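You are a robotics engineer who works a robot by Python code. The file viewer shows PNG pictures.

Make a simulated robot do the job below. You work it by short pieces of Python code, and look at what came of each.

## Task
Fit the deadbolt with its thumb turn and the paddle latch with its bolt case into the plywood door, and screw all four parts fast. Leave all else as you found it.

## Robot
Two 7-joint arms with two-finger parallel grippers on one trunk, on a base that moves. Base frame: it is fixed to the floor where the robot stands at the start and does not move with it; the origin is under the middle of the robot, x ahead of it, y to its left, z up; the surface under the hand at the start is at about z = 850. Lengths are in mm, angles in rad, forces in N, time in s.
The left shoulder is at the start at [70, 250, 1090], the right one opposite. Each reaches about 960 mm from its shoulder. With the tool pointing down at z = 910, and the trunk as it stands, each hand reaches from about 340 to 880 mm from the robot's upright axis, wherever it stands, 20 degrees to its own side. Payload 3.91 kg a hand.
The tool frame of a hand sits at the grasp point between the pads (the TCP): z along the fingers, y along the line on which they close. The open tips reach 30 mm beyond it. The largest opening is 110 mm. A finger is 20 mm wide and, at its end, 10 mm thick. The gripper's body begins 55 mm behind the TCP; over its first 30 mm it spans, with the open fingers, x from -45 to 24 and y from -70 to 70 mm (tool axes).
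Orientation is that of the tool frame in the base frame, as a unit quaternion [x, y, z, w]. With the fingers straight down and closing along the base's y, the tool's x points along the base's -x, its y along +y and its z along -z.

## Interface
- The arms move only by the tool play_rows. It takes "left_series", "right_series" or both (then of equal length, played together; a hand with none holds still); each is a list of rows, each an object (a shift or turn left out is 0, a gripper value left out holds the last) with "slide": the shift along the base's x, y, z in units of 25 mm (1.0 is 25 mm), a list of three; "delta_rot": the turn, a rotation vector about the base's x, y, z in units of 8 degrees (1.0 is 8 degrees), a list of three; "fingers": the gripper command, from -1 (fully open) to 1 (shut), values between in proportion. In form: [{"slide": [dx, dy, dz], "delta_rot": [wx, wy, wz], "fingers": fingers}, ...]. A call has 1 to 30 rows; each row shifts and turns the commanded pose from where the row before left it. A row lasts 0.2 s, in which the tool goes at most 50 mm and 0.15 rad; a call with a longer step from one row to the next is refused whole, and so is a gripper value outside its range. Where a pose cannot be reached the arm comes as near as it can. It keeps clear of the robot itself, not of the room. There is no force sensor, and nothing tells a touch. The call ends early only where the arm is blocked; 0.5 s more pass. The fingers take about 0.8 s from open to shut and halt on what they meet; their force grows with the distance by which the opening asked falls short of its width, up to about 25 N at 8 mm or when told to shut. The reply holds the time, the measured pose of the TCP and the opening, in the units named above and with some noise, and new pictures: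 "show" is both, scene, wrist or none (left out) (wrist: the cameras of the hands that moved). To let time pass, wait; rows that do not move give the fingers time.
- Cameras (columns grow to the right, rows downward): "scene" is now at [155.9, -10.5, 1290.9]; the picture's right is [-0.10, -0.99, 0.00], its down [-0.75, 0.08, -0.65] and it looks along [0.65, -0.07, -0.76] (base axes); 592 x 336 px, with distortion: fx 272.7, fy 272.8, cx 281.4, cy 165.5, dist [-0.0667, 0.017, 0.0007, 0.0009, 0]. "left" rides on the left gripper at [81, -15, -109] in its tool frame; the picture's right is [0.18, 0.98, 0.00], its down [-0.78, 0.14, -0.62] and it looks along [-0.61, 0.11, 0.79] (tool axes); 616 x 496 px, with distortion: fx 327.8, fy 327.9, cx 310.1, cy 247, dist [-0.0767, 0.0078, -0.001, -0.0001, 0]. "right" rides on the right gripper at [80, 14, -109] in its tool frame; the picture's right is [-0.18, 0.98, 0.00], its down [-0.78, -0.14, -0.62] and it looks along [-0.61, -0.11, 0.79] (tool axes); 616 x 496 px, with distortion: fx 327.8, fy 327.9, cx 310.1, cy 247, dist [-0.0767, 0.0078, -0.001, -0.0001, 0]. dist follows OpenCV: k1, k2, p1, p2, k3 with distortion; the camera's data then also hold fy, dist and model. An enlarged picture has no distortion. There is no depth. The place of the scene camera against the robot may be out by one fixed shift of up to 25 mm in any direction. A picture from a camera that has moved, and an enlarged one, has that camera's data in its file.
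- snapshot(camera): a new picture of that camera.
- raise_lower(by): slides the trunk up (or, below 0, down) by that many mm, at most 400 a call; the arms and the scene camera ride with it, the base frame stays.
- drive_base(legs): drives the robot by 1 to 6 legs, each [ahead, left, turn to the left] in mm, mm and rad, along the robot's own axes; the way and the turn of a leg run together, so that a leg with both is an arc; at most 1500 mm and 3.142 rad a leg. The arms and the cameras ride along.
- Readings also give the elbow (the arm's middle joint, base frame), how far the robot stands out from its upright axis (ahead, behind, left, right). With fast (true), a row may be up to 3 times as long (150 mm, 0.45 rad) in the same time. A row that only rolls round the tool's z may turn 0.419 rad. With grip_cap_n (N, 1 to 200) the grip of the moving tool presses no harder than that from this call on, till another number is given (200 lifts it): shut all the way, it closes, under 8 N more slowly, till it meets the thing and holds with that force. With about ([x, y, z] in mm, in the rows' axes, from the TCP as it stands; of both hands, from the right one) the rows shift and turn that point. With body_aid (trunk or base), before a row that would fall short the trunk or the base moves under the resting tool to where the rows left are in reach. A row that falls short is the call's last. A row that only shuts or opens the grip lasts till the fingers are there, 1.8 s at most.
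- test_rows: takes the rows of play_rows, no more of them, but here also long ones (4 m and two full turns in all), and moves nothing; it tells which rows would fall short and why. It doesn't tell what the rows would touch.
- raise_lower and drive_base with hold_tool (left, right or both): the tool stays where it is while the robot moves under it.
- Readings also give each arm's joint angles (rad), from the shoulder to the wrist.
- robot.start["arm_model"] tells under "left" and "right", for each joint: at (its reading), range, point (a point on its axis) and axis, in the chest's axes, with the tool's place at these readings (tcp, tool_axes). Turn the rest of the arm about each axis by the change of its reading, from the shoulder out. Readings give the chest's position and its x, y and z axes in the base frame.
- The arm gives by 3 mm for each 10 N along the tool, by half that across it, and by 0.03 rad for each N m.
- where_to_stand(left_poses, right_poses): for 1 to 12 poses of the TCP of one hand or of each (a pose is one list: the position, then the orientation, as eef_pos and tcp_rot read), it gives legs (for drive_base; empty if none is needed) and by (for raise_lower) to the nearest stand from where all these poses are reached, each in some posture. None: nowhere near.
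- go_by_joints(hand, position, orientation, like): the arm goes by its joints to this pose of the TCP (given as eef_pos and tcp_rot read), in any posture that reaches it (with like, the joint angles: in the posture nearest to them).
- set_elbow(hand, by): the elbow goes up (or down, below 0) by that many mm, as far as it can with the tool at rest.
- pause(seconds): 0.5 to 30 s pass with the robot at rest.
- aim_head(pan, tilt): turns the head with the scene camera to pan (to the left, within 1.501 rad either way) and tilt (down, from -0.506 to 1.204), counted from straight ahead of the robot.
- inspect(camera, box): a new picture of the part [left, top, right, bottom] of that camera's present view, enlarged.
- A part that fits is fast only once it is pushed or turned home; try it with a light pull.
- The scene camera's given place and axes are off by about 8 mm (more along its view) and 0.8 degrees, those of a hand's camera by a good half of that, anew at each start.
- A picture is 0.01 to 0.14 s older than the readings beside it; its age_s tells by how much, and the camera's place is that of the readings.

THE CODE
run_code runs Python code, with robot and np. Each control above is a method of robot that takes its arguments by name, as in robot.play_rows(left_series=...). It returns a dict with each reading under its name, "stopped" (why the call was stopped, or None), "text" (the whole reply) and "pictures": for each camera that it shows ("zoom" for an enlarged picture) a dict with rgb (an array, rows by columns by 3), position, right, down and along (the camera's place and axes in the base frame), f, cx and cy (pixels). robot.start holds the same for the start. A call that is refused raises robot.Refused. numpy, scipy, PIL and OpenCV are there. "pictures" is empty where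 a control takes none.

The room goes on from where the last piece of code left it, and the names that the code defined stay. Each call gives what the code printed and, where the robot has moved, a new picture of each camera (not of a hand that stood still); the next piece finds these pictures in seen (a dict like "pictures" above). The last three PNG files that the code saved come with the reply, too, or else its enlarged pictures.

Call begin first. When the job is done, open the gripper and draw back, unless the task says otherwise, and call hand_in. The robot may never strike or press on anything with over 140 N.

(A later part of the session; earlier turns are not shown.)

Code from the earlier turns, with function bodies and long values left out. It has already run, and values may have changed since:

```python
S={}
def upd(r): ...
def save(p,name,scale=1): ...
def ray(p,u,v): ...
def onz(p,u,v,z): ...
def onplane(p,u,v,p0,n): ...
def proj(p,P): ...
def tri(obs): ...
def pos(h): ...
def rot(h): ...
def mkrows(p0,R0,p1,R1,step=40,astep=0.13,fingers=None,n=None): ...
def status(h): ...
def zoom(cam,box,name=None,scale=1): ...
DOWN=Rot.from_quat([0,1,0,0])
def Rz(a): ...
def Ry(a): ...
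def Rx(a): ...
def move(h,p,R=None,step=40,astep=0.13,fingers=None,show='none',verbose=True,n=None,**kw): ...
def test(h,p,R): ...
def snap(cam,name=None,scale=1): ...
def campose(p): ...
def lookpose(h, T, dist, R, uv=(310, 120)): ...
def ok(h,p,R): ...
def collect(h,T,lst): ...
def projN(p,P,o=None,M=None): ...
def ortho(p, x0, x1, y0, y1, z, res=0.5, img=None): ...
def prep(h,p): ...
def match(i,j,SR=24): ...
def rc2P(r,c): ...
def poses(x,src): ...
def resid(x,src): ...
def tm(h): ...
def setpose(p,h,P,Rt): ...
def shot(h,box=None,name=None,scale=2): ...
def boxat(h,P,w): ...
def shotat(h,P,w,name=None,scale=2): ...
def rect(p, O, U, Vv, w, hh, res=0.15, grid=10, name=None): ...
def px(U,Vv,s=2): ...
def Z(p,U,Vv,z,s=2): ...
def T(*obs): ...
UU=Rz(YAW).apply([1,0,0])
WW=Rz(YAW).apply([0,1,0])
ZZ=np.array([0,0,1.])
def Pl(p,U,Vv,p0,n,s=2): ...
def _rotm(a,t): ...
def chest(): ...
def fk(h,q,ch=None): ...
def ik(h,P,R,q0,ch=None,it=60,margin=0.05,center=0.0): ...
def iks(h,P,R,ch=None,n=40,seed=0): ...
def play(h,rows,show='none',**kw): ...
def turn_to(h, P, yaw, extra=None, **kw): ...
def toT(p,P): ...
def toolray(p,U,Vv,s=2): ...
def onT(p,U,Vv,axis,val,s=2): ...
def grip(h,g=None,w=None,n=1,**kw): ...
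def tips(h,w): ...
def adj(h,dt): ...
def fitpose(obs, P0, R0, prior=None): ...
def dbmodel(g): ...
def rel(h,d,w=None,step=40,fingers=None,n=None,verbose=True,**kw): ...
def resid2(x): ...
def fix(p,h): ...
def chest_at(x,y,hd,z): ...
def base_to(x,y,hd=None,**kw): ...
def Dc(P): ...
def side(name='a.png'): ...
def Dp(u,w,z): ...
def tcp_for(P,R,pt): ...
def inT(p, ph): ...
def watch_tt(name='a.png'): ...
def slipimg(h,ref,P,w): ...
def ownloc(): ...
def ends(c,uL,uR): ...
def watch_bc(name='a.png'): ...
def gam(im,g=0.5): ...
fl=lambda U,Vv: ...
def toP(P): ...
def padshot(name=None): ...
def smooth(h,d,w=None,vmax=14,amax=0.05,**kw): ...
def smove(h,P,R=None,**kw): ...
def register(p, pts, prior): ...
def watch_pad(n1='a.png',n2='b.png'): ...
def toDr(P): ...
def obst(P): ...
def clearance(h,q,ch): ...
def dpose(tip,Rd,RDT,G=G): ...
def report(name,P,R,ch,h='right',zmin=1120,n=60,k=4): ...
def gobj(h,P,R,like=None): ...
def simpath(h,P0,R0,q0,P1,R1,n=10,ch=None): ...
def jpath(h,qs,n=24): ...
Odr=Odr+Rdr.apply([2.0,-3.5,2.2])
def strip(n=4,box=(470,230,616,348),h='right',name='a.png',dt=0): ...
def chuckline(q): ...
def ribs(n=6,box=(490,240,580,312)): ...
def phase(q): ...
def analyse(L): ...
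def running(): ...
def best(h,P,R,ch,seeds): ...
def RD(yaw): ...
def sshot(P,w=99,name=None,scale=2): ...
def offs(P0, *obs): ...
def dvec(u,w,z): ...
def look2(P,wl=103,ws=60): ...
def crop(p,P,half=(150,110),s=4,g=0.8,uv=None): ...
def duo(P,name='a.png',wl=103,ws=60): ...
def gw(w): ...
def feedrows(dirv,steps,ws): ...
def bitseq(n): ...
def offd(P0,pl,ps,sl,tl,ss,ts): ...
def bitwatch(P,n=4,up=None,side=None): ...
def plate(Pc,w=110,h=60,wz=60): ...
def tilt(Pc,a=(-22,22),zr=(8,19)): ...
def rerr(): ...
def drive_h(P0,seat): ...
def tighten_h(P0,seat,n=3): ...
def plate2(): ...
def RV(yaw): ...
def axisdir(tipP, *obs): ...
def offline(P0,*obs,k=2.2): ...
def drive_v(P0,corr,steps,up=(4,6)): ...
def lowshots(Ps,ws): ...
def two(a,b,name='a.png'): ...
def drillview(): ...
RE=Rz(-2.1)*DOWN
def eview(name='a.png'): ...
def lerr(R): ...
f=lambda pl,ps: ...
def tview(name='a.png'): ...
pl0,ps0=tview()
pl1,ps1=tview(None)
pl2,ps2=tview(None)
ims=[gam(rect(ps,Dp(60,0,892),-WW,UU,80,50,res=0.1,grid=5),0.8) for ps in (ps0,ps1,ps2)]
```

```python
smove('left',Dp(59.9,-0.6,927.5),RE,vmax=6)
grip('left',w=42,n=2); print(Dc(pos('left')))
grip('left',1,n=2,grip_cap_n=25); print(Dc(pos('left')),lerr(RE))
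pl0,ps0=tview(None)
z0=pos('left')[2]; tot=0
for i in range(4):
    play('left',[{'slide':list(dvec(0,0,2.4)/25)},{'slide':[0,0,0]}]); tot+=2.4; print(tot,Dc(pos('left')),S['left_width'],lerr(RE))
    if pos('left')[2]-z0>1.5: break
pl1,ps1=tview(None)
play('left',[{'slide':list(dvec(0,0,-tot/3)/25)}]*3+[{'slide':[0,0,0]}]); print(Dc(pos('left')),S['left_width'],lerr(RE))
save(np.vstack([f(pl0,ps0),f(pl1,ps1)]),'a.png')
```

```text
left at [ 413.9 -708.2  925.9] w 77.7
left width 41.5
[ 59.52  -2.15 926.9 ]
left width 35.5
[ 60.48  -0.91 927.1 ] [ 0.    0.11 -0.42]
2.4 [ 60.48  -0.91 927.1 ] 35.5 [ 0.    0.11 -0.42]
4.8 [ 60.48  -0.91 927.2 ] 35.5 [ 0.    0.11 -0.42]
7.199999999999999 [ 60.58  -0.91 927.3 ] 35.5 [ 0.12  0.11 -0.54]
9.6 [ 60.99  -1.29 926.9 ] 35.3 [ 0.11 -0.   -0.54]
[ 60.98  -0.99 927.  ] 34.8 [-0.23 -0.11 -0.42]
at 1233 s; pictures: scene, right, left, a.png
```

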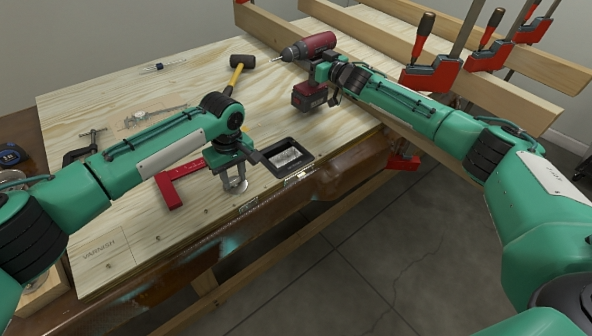

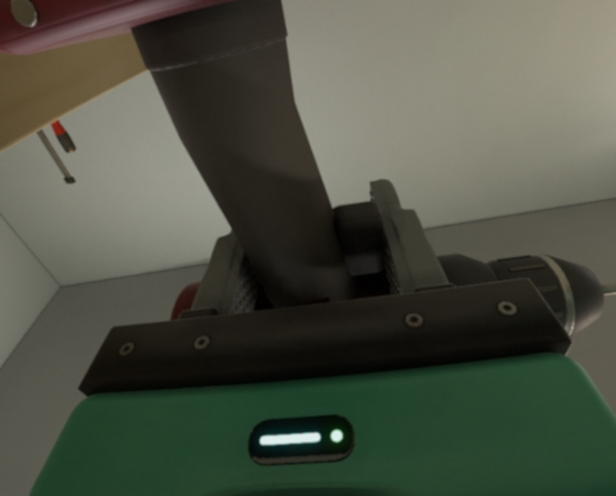

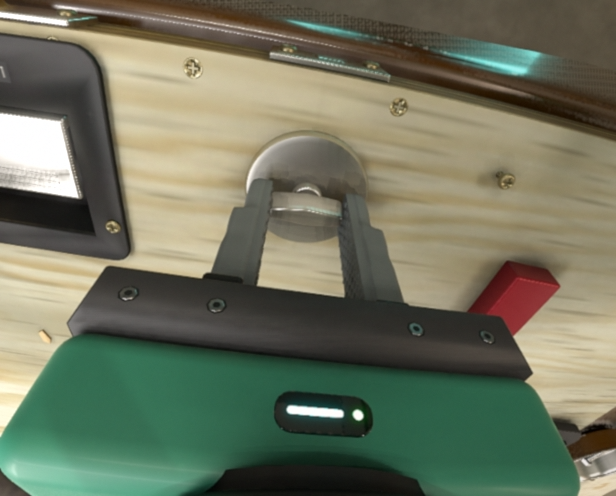

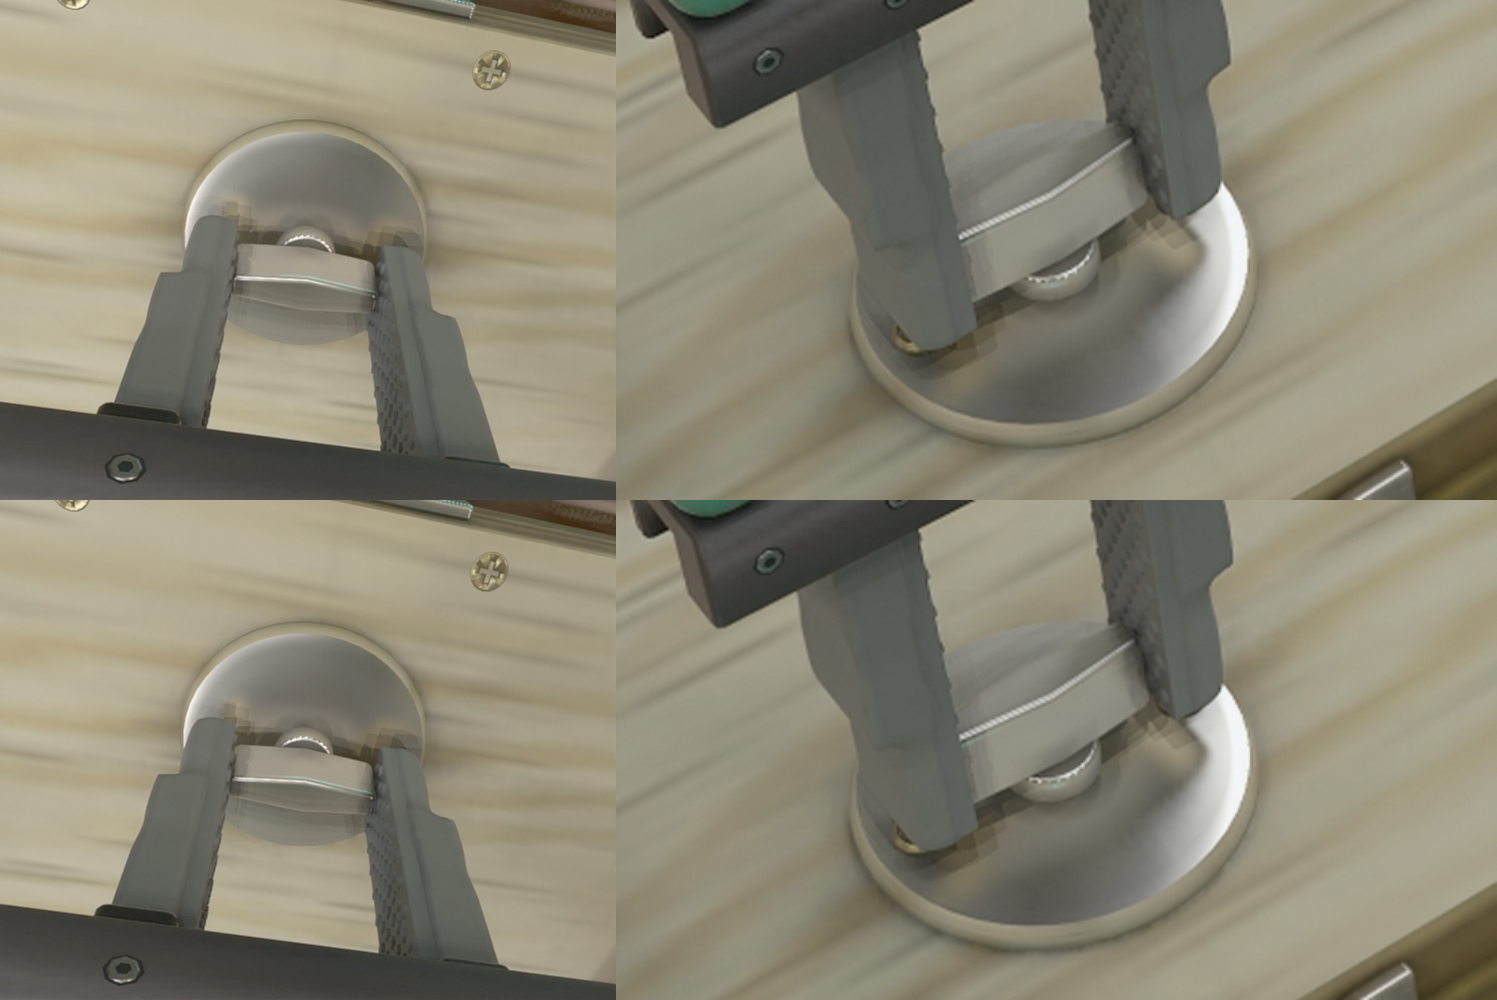

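```python
grip('left',w=60,n=3)
smove('left',Dp(59.9,-0.6,975),RE,vmax=10)
pl=shotat('left',Dp(55,0,900),260)
a=gam(rect(pl,Dp(60,0,912),-WW,UU,80,60,res=0.1,grid=5),0.9); b=gam(rect(pl,Dp(60,0,892),-WW,UU,80,60,res=0.1,grid=5),0.9)
save(np.hstack([a,b]),'a.png')
```

```text
left width 60.3
left at [ 413.  -708.1  974.7] w 60.3
at 1237 s; pictures: scene, right, left, a.png
```

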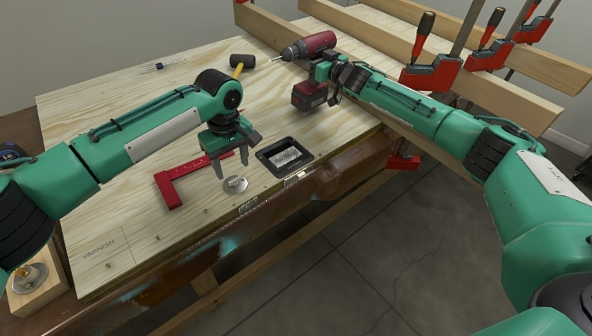

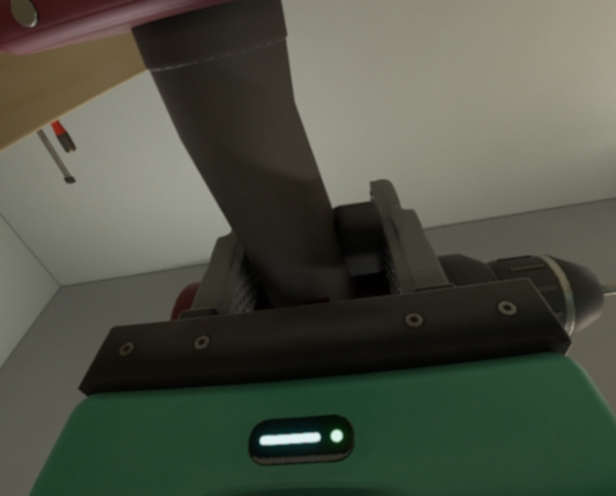

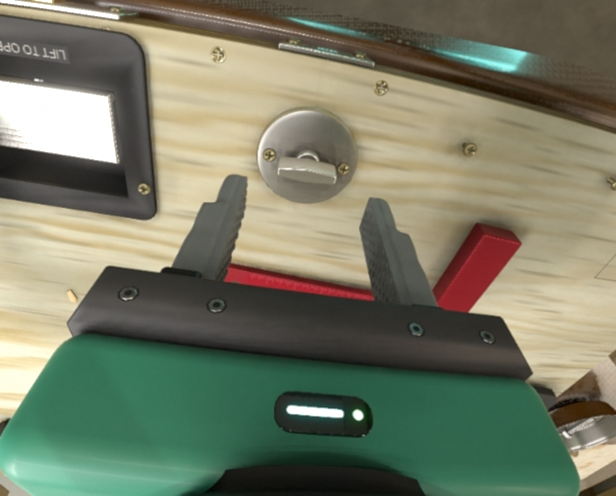

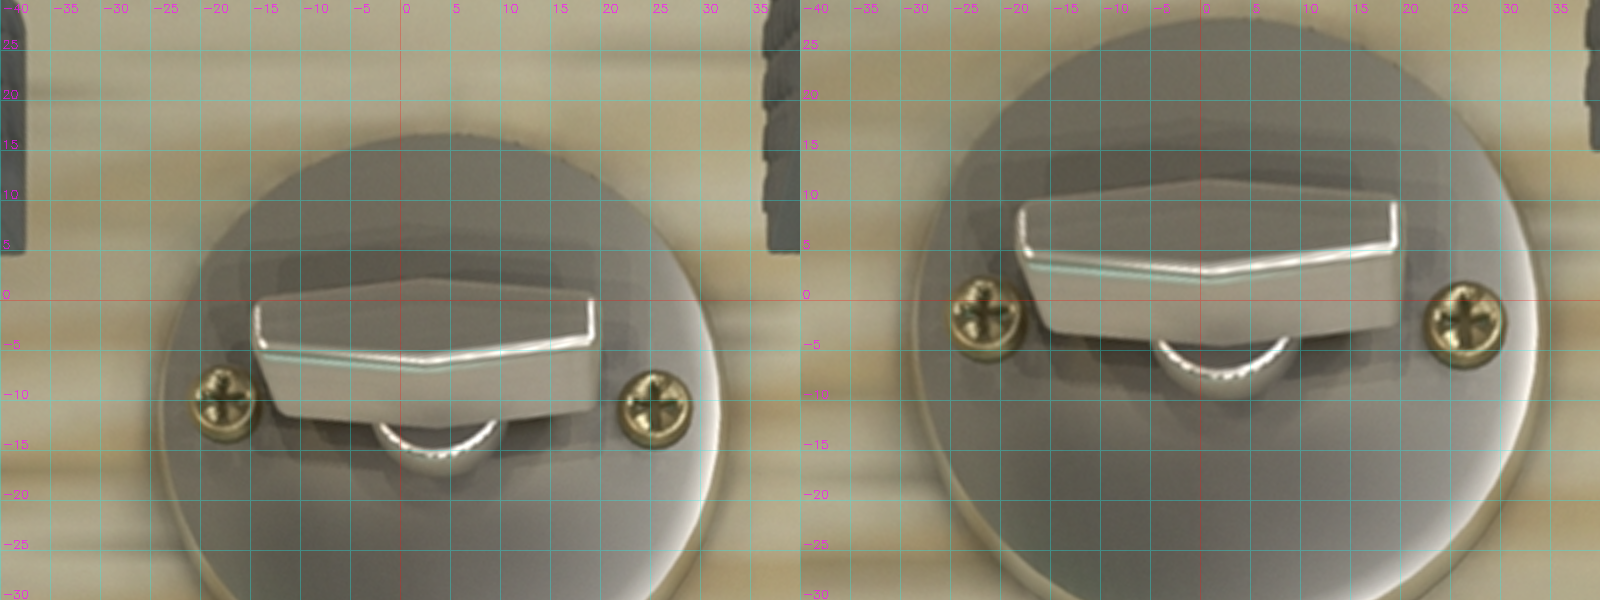

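```python
smove('left',Dp(59.9,-0.6,1030),RE,vmax=14)
grip('left',-1,n=2)
Tb=np.array([575,-1110,930.])
RO=Rz(-68)*Ry(-55)*DOWN; Po=lookpose('left',Tb,520,RO,uv=(310,110)); print(Po,Po+RO.apply([81,-15,-109]))
simpath('left',pos('left'),rot('left'),S['left_joint angles'],Po,RO,ch=chest());
```

```text
left at [ 415.2 -707.1 1029.1] w 60.3
left width 109.7
[ 433.9  -786.46 1110.12] [ 369.14 -666.22 1106.29]
end q [ 1.44  0.09 -1.46  1.45  0.96 -0.79  0.59] elbow [ 364. -273. 1192.] min clear 151 margin 0.32
at 1240 s; pictures: scene, left
```

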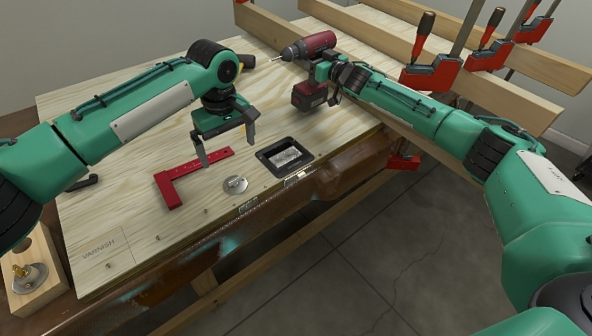

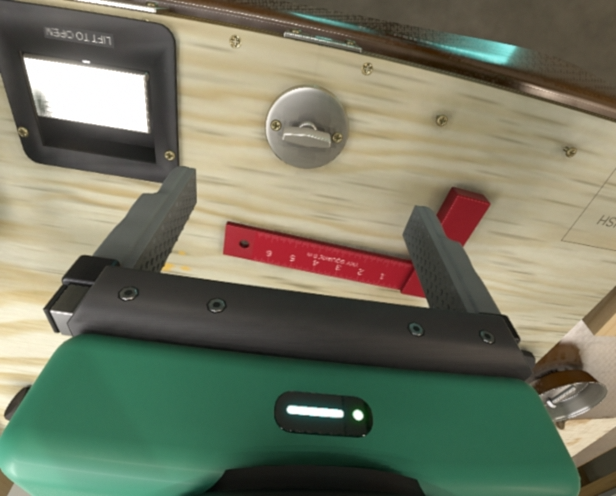

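```python
RO=Rz(-70)*Ry(-58)*DOWN; Po=np.array([440,-760,1040.])
smove('left',Po,RO,vmax=16,amax=0.08); print(S['left_elbow'])
Rd=RD(94)
smove('right',(580,-1116,1072.),Rd,vmax=6,amax=0.03); print(S['right_elbow'],running())
def drillview2():
    ps=sshot(pos('right')-ZZ*55+np.array([0,45,0]),170)
    pl=shotat('left',np.array([572,-1090,990.]),260)
    two(gam(ps['rgb'],0.7),gam(pl['rgb'],0.8)[::-1,::-1]); return ps,pl
ps,pl=drillview2()
print(projN(ps,Odr)*500/ps['rgb'].shape[0], np.array([616,500])-projN(pl,Odr)+[881,0])
```

```text
left at [ 439.4 -758.4 1039. ] w 109.7
[359.3, -235.5, 1155.9]
right at [  579.5 -1117.3  1071.5] w 53.1
[37.8, -1012.7, 1143.0] False
[313.7  220.63] [1129.63   49.59]
at 1250 s; pictures: scene, right, left, a.png
```

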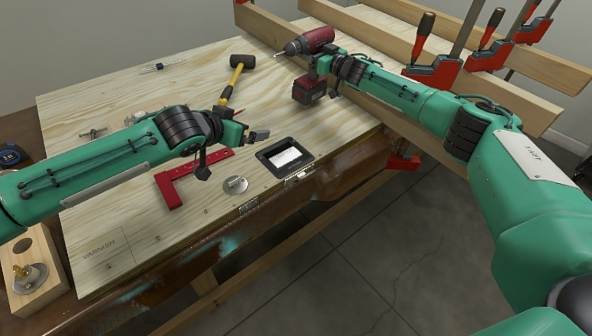

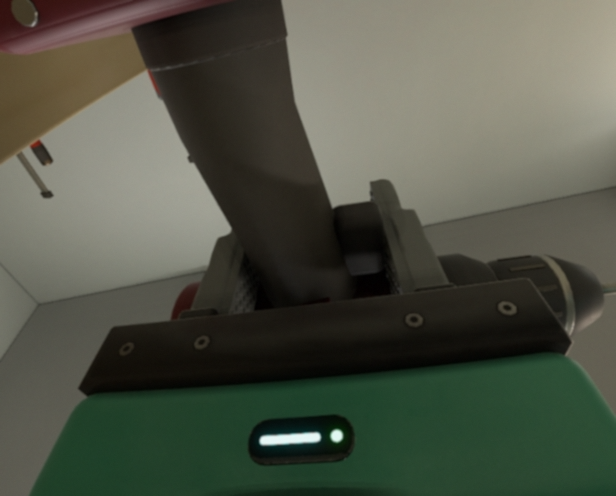

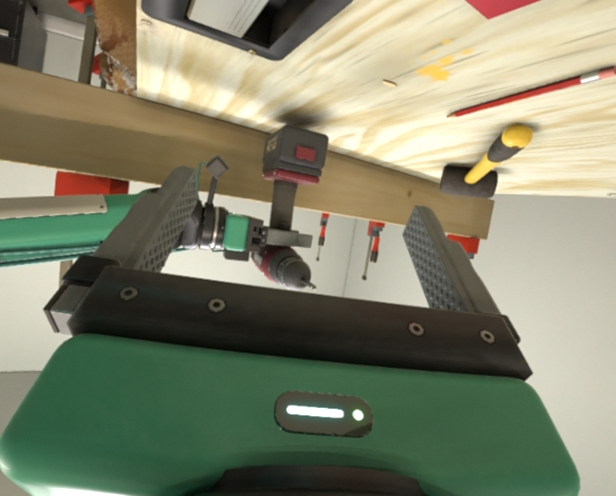

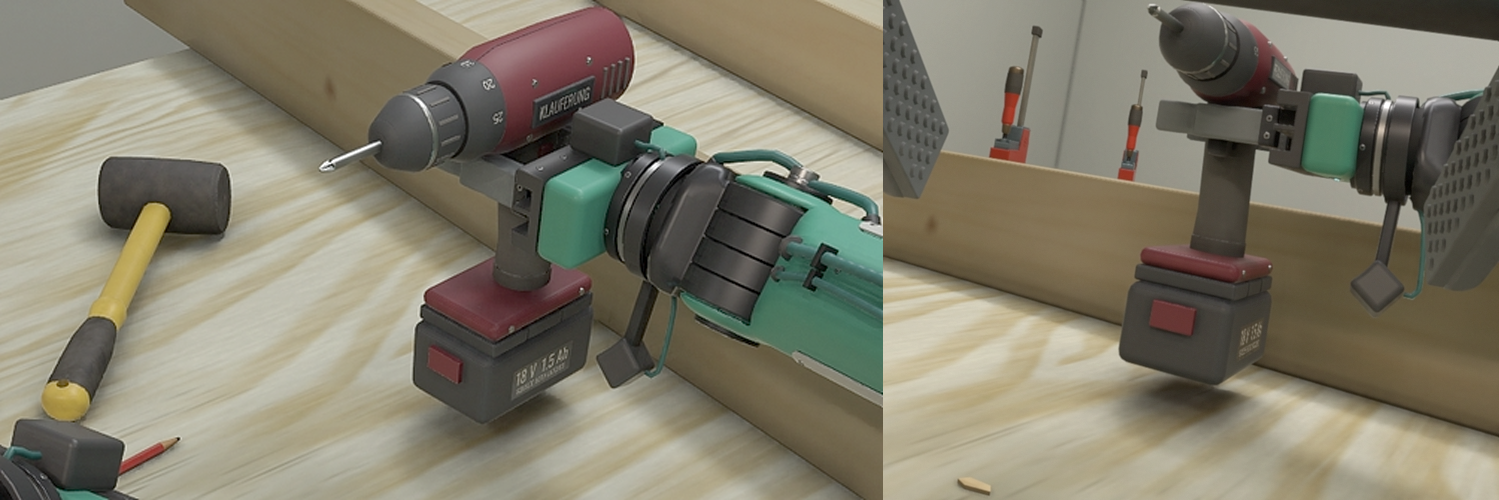

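```python
smove('right',(582,-1116,1059.),Rd,vmax=3,amax=0.03)
grip('right',w=57,n=3)
smove('right',(582,-1116,1051.),Rd,vmax=1.5,amax=0.03); print(rerr(),running())
ps,pl=drillview2()
```

```text
right at [  581.1 -1116.6  1058. ] w 53.1
right width 56.7
right at [  582.4 -1114.1  1052.1] w 56.7
[-0.08 -0.   -0.19] False
at 1255 s; pictures: scene, right, a.png
```

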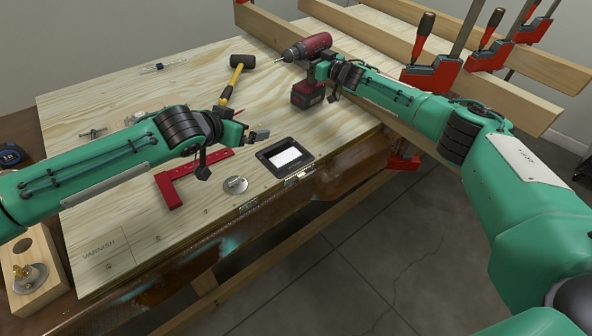

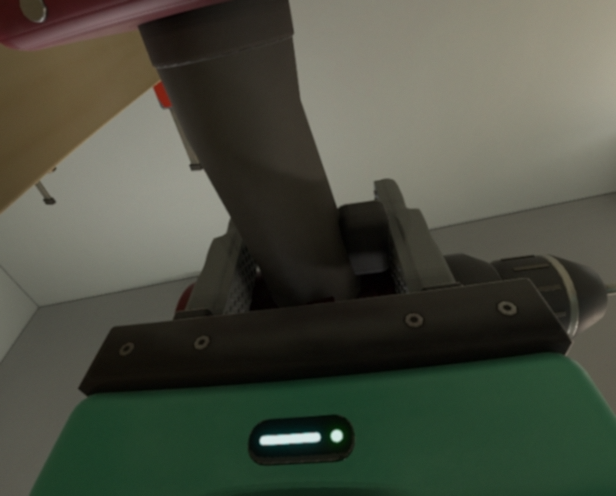

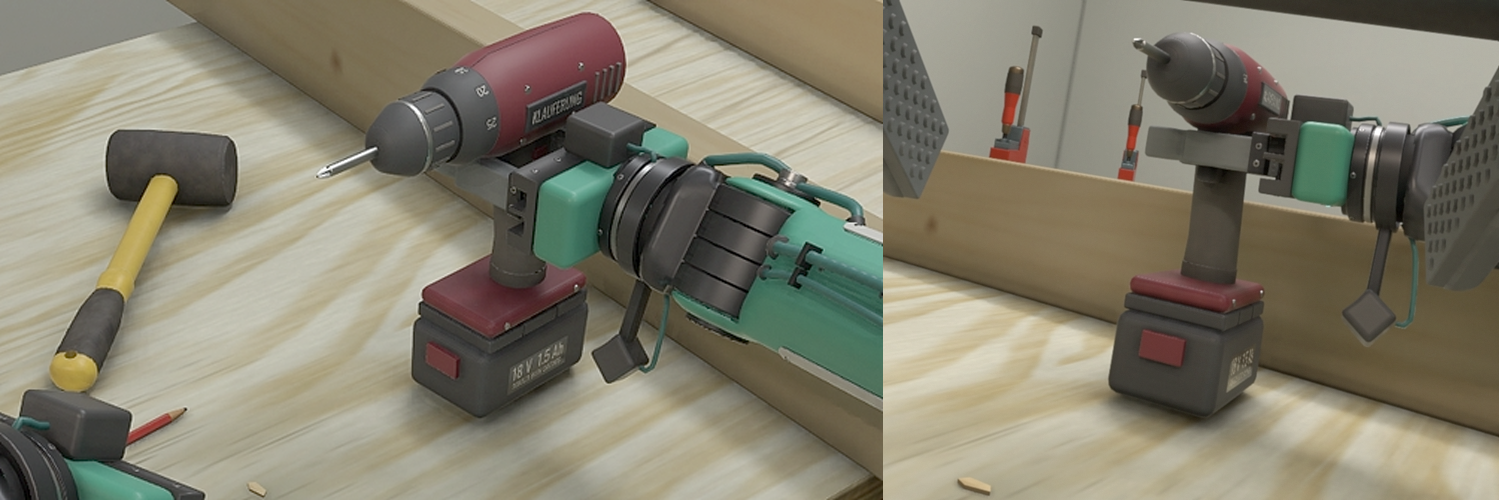

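```python
grip('right',w=60,n=2)
smove('right',(582,-1115,1044.5),Rd,vmax=1.5,amax=0.03); print(rerr(),running())
grip('right',w=68,n=3)
ps,pl=drillview2()
print(projN(ps,Odr)*500/ps['rgb'].shape[0], np.array([616,500])-projN(pl,Odr)+[881,0])
```

```text
right width 60.0
right at [  582.3 -1111.7  1046.6] w 60.3
[ 0.01 -0.24 -0.11] False
right width 68.0
[318.7  185.03] [1129.25   50.78]
at 1259 s; pictures: scene, right, a.png
```

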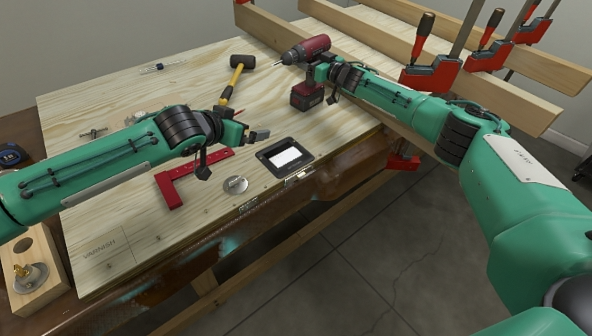

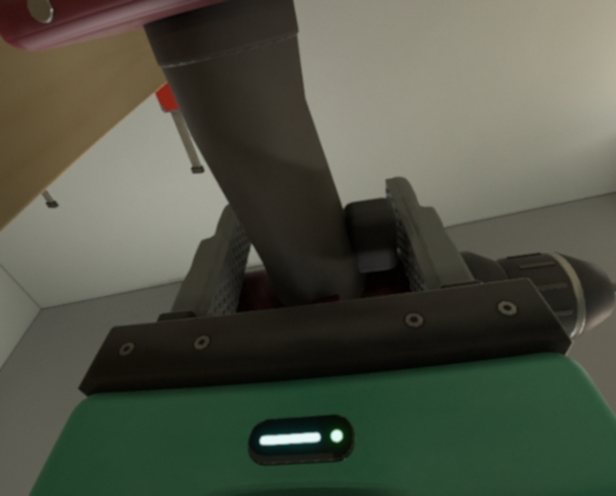

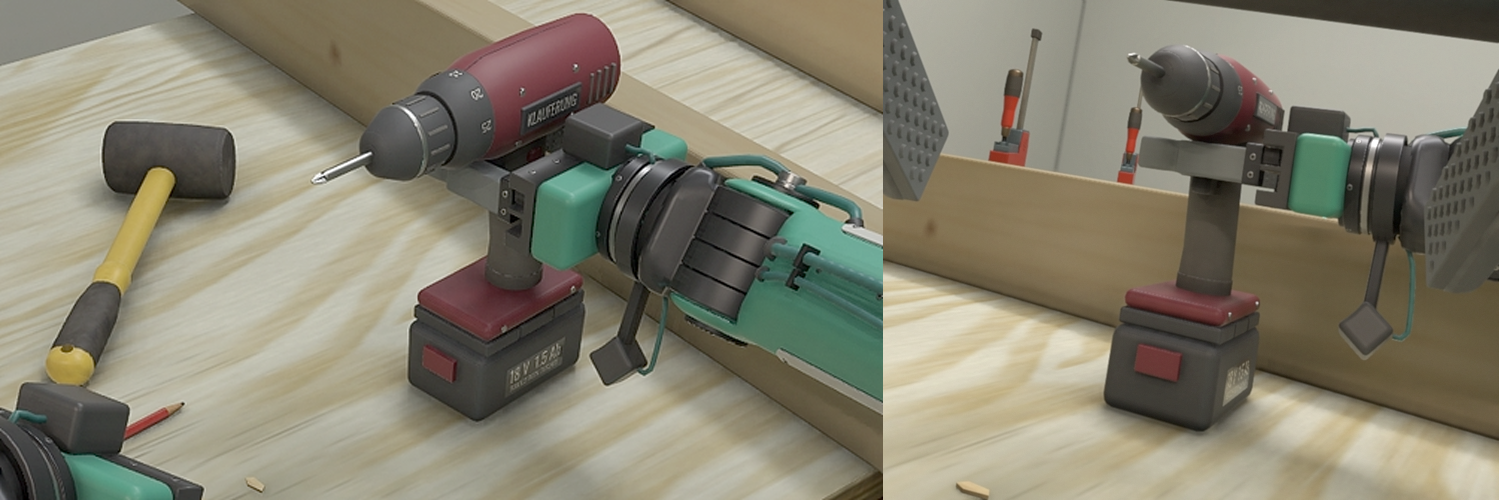

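```python
smove('right',(582,-1113,1040),Rd,vmax=2,amax=0.03)
grip('right',w=84,n=3); print(pos('right'),rerr(),running())
ps,pl=drillview2()
Pr=pos('right')-Rd.apply([0,0,95]); print(Pr)
simpath('right',pos('right'),rot('right'),S['right_joint angles'],Pr,Rd,ch=chest());
```

```text
right at [  582.1 -1113.8  1039.8] w 68.1
right width 84.4
[  582.  -1114.3  1039.9] [ 0.08 -0.08  0.46] False
[  487.23 -1120.93  1039.9 ]
end q [ 0.96  1.03 -1.12  1.12  0.4   0.34  0.9 ] elbow [  -52. -1043.  1121.] min clear 16 margin 0.72
at 1263 s; pictures: scene, right, a.png
```

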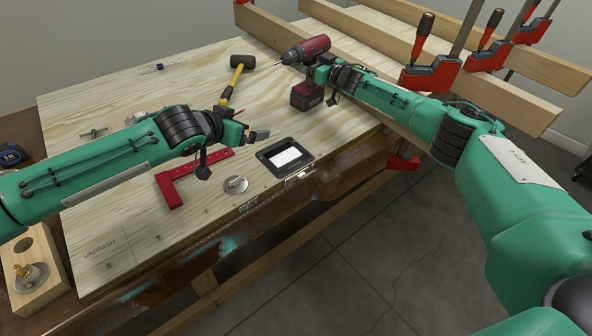

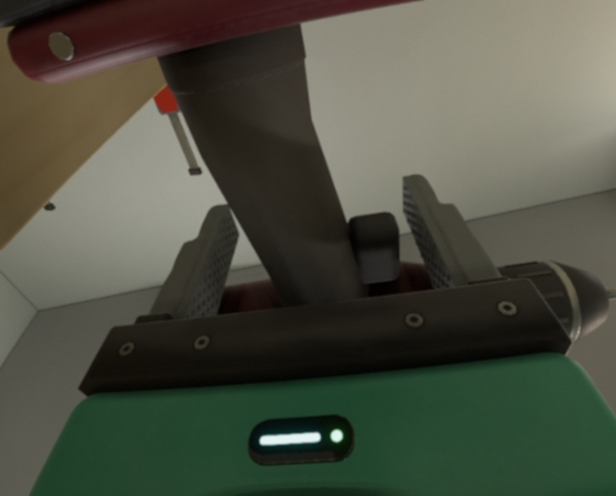

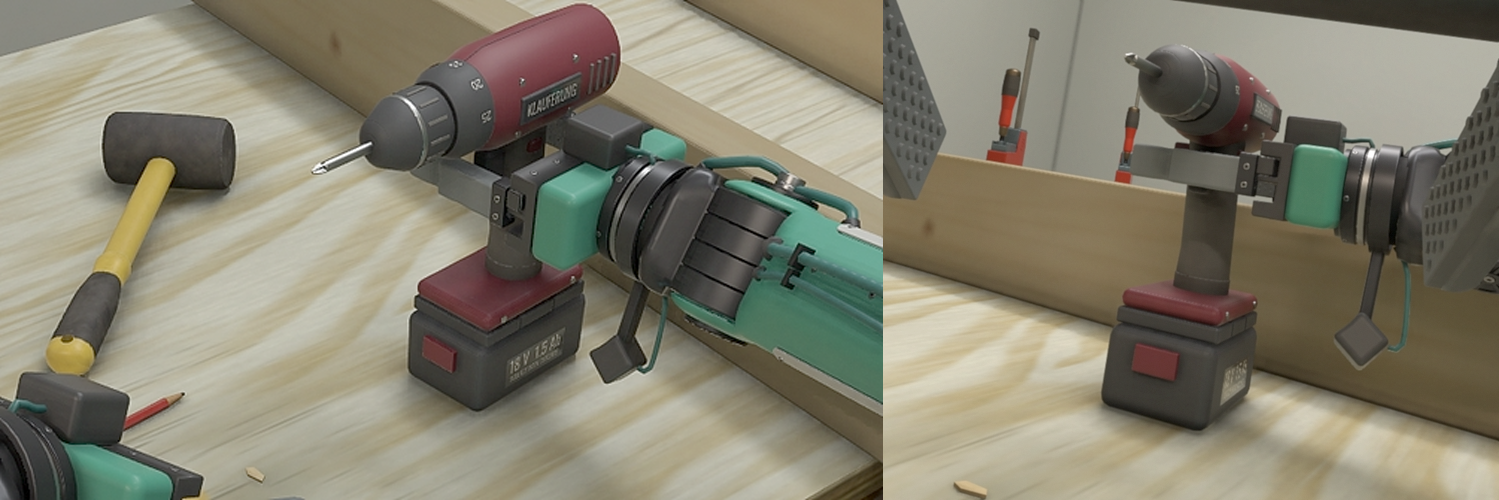

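```python
smove('right',(497,-1114,1041),Rd,vmax=8,amax=0.03); print(S['right_elbow'])
smove('right',(450,-1050,1110),RD(85),vmax=12,amax=0.04); print(S['right_elbow'],S['right_joint angles'])
ps,pl=drillview2()
for nm,w in (('case',-170),):
  for pit in (0,-10):
    R=Rz(-2.1)*Ry(pit)*DOWN
    P=Dp(-20,w,1000)
    print(nm,pit,P.round()); q=simpath('right',pos('right'),rot('right'),S['right_joint angles'],P,R,ch=chest())
    q=simpath('right',P,R,q,Dp(-10,w,889),R,ch=chest())
```

```text
right at [  496.4 -1114.4  1041.9] w 84.4
[-50.6, -1040.2, 1119.4]
right at [  449.8 -1049.7  1109.5] w 84.4
[-110.5, -1030.1, 1071.0] [0.552, 1.031, -0.489, 1.625, 0.379, -0.194, 0.726]
case 0 [ 328. -873. 1000.]
end q [ 1.12  0.93 -1.1   1.76  1.33 -1.72  0.54] elbow [   -3. -1033.  1140.] min clear 78 margin 0.29
end q [ 0.99  0.88 -1.17  1.65  1.21 -1.53  0.49] elbow [   -2. -1018.  1100.] min clear 3 margin 0.31
case -10 [ 328. -873. 1000.]
end q [ 1.05  0.99 -1.04  1.87  1.23 -1.58  0.56] elbow [  -30. -1041.  1134.] min clear 78 margin 0.43
end q [ 0.91  0.94 -1.12  1.75  1.1  -1.39  0.53] elbow [  -31. -1027.  1095.] min clear 3 margin 0.45
at 1270 s; pictures: scene, right, a.png
```

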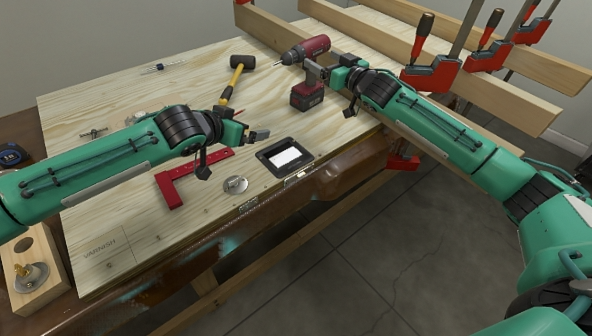

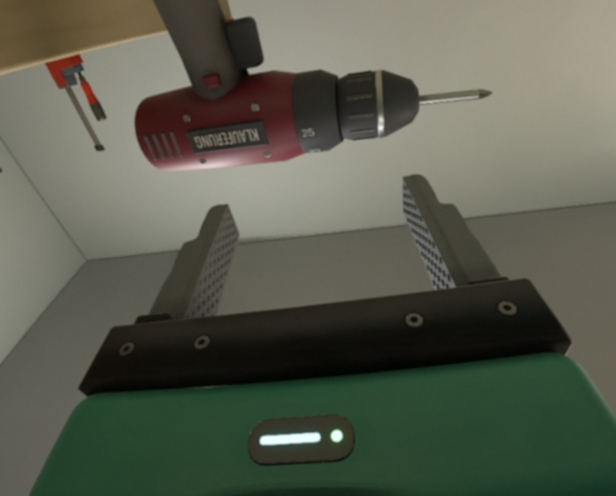

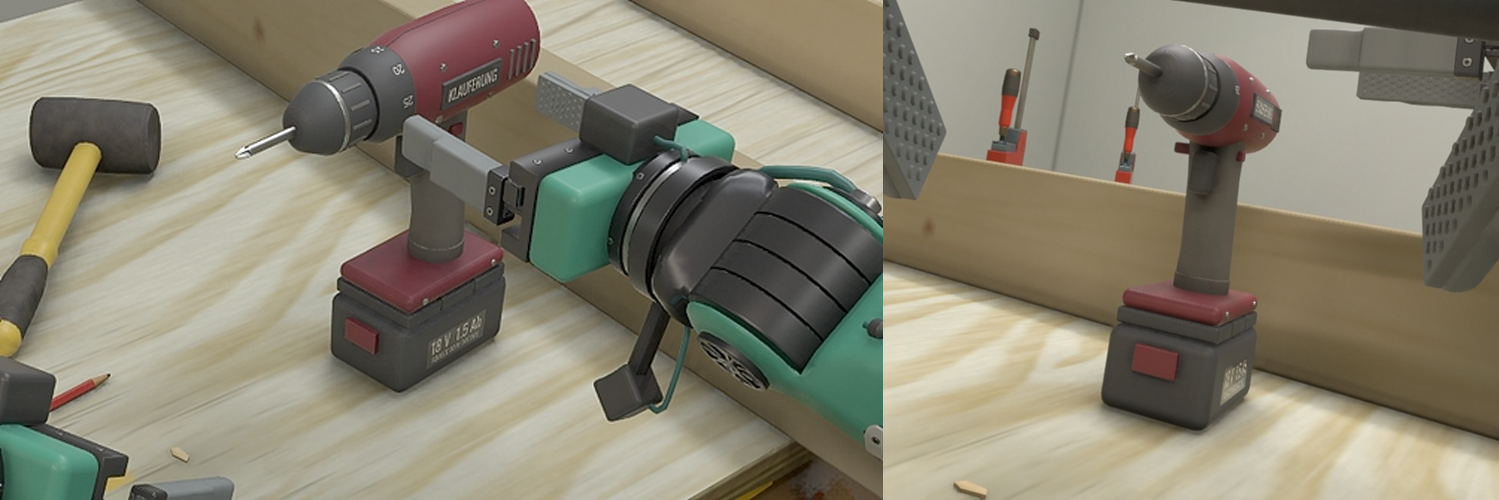

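```python
smove('left',(400,-600,1080.),Rz(-70)*Ry(-50)*DOWN,vmax=18,amax=0.08); print(S['left_elbow'])
smove('right',(380,-960,1090.),Rz(-2.1)*Ry(-45)*DOWN,vmax=14,amax=0.06); print(S['right_elbow'])
smove('right',Dp(40,-170,1000),RE,vmax=14,amax=0.06); print(S['right_elbow'],S['right_joint angles'])
grip('right',-1,n=2)
pr=shotat('right',Dp(50,-170,888),330)
save(gam(rect(pr,Dp(55,-170,888.5),-WW,UU,170,150,res=0.15,grid=10),0.6),'a.png')
```

```text
left at [ 399.7 -601.8 1078.6] w 109.7
[358.2, -90.1, 1201.2]
right at [ 380.2 -961.  1088.4] w 84.4
[-103.9, -1060.3, 1157.0]
right at [ 388.  -875.1 1001.8] w 84.4
[42.5, -1006.6, 1131.3] [1.147, 0.799, -1.061, 1.569, 1.271, -1.759, 0.454]
right width 110.1
at 1285 s; pictures: scene, right, left, a.png
```

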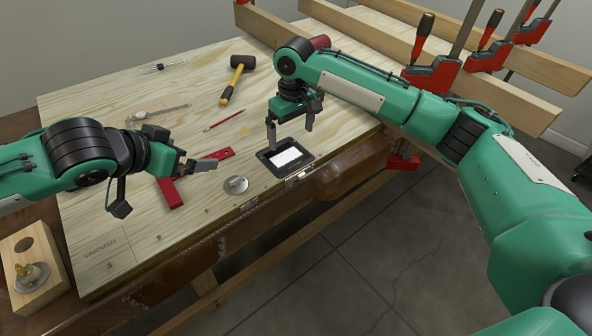

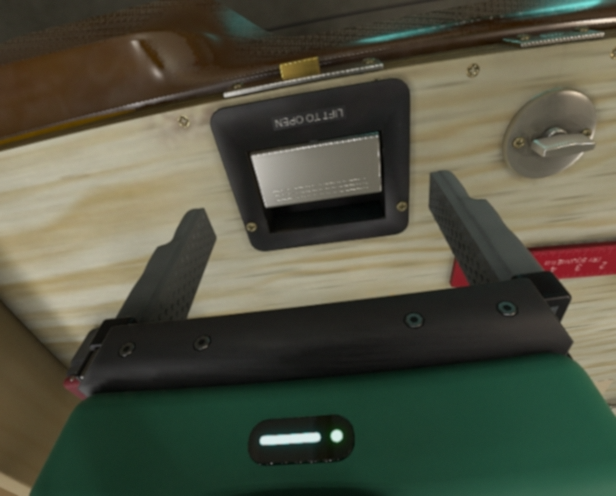

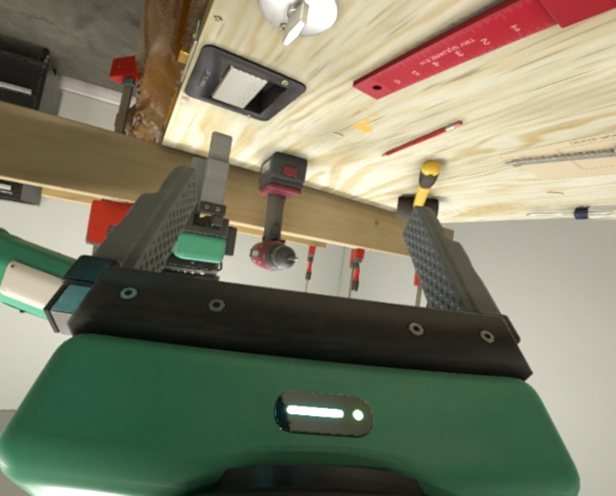

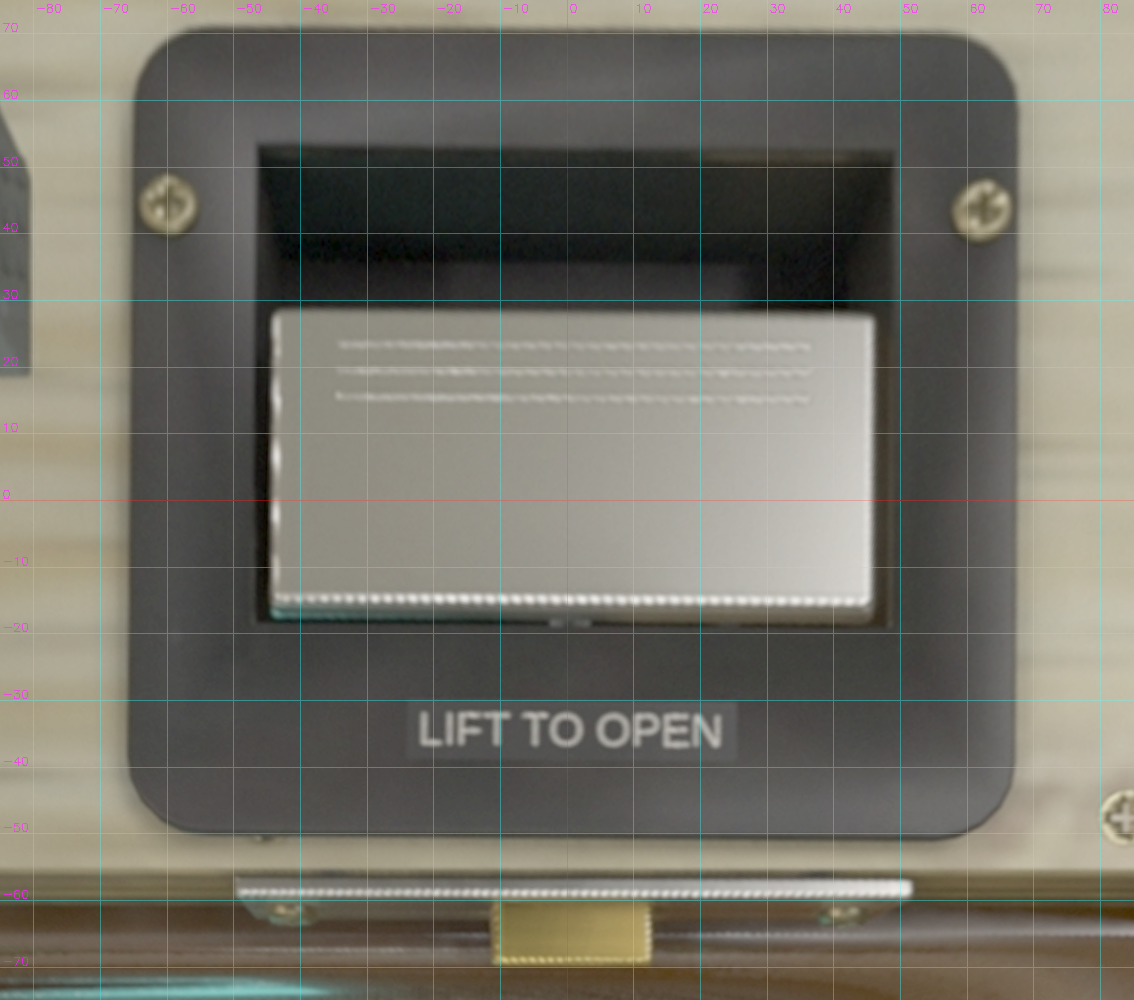

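```python
grip('right',w=46,n=2)
smove('right',Dp(-20,-170.7,960),RE,vmax=12); 
smove('right',Dp(-20,-170.7,891),RE,vmax=10); print(Dc(pos('right')),S['right_elbow'])
smove('right',Dp(-15,-170.7,890),RE,vmax=3); print(Dc(pos('right')),S['right_elbow'])
def cview(name='a.png'):
    pr=shotat('right',Dp(-3,-170,868),260); ps=sshot(Dp(-3,-170,868),65)
    if name: two(gam(pr['rgb'],0.6),gam(ps['rgb'],0.7),name)
    return pr,ps
pr,ps=cview()
```

```text
right width 45.9
right at [ 327.  -875.1  958.6] w 45.9
right at [ 327.5 -873.3  893.6] w 45.9
[ -20.37 -170.19  893.6 ] [-20.1, -1019.8, 1093.5]
right at [ 333.6 -874.2  889.7] w 45.9
[ -14.24 -170.86  889.7 ] [-15.3, -1018.1, 1095.3]
at 1293 s; pictures: scene, right, a.png
```

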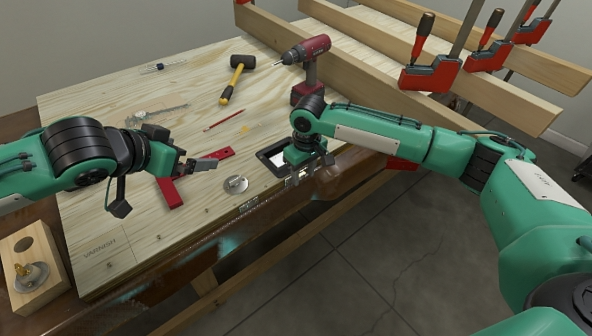

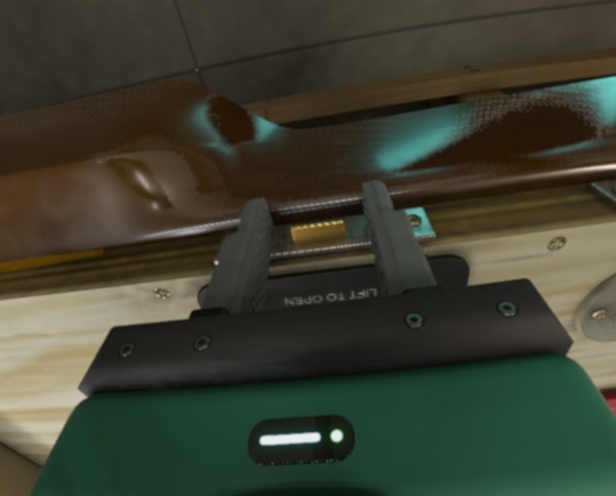

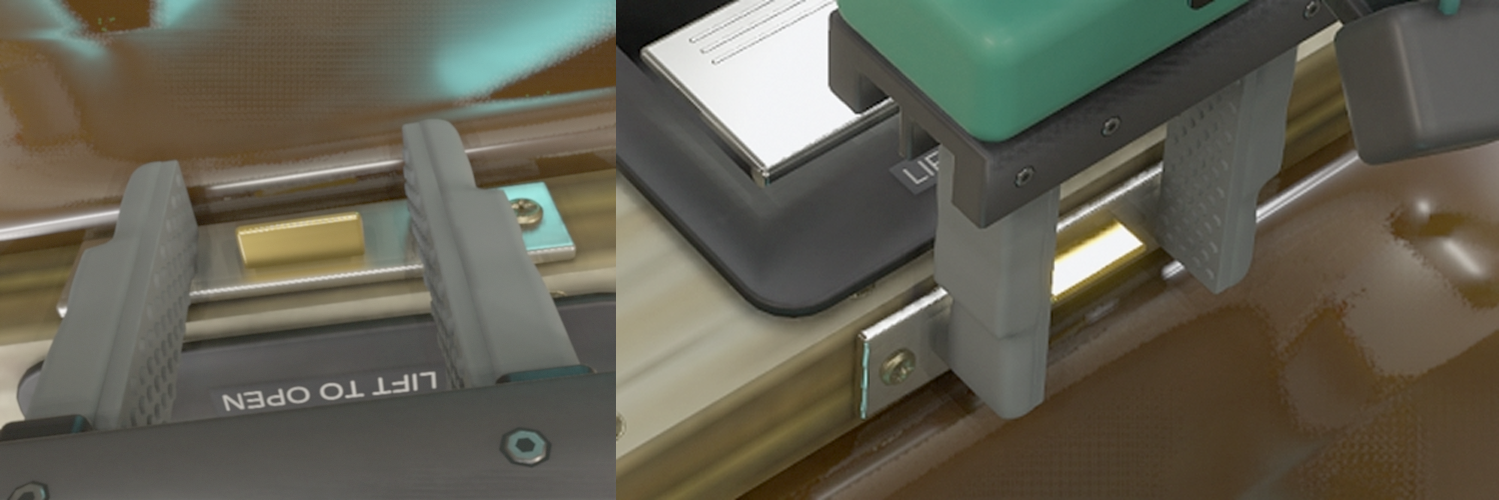

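```python
def rer(R): return np.degrees((rot('right')*R.inv()).as_rotvec()).round(2)
grip('right',w=31,n=2)
grip('right',1,n=2,grip_cap_n=22); print(Dc(pos('right')),rer(RE))
pr0,ps0=cview(None)
p0=Dc(pos('right')); tot=0
for i in range(2):
    play('right',[{'slide':list(dvec(-1.75,0,0)/25)},{'slide':[0,0,0]}]); tot+=1.75; print('pull',tot,Dc(pos('right')),S['right_width'],rer(RE))
    if p0[0]-Dc(pos('right'))[0]>1.2: break
pr1,ps1=cview(None)
play('right',[{'slide':list(dvec(tot/2,0,0)/25)}]*2+[{'slide':[0,0,0]}]); print('back',Dc(pos('right')))
tot=0
for i in range(2):
    play('right',[{'slide':list(dvec(0,0,2.25)/25)},{'slide':[0,0,0]}]); tot+=2.25; print('lift',tot,Dc(pos('right')),S['right_width'],rer(RE))
    if Dc(pos('right'))[2]-p0[2]>1.2: break
pr2,ps2=cview(None)
play('right',[{'slide':list(dvec(0,0,-tot/2)/25)}]*2+[{'slide':[0,0,0]}]); print('back',Dc(pos('right')))
save(np.vstack([f(pr0,ps0),f(pr1,ps1),f(pr2,ps2)]),'a.png')
```

```text
right width 30.6
right width 25.3
[ -14.14 -170.96  889.2 ] [0.   0.11 0.04]
pull 1.75 [ -14.34 -170.97  889.2 ] 25.3 [-0.   -0.11  0.04]
pull 3.5 [ -16.01 -171.63  888.9 ] 25.3 [ 0.11 -0.35 -0.08]
back [ -15.71 -171.72  889.  ]
lift 2.25 [ -15.71 -171.72  889.1 ] 25.3 [0.01 0.34 0.15]
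lift 4.5 [ -15.71 -171.72  889.2 ] 25.3 [-0.11  0.46  0.15]
back [ -15.71 -171.72  889.1 ]
at 1298 s; pictures: scene, right, a.png
```

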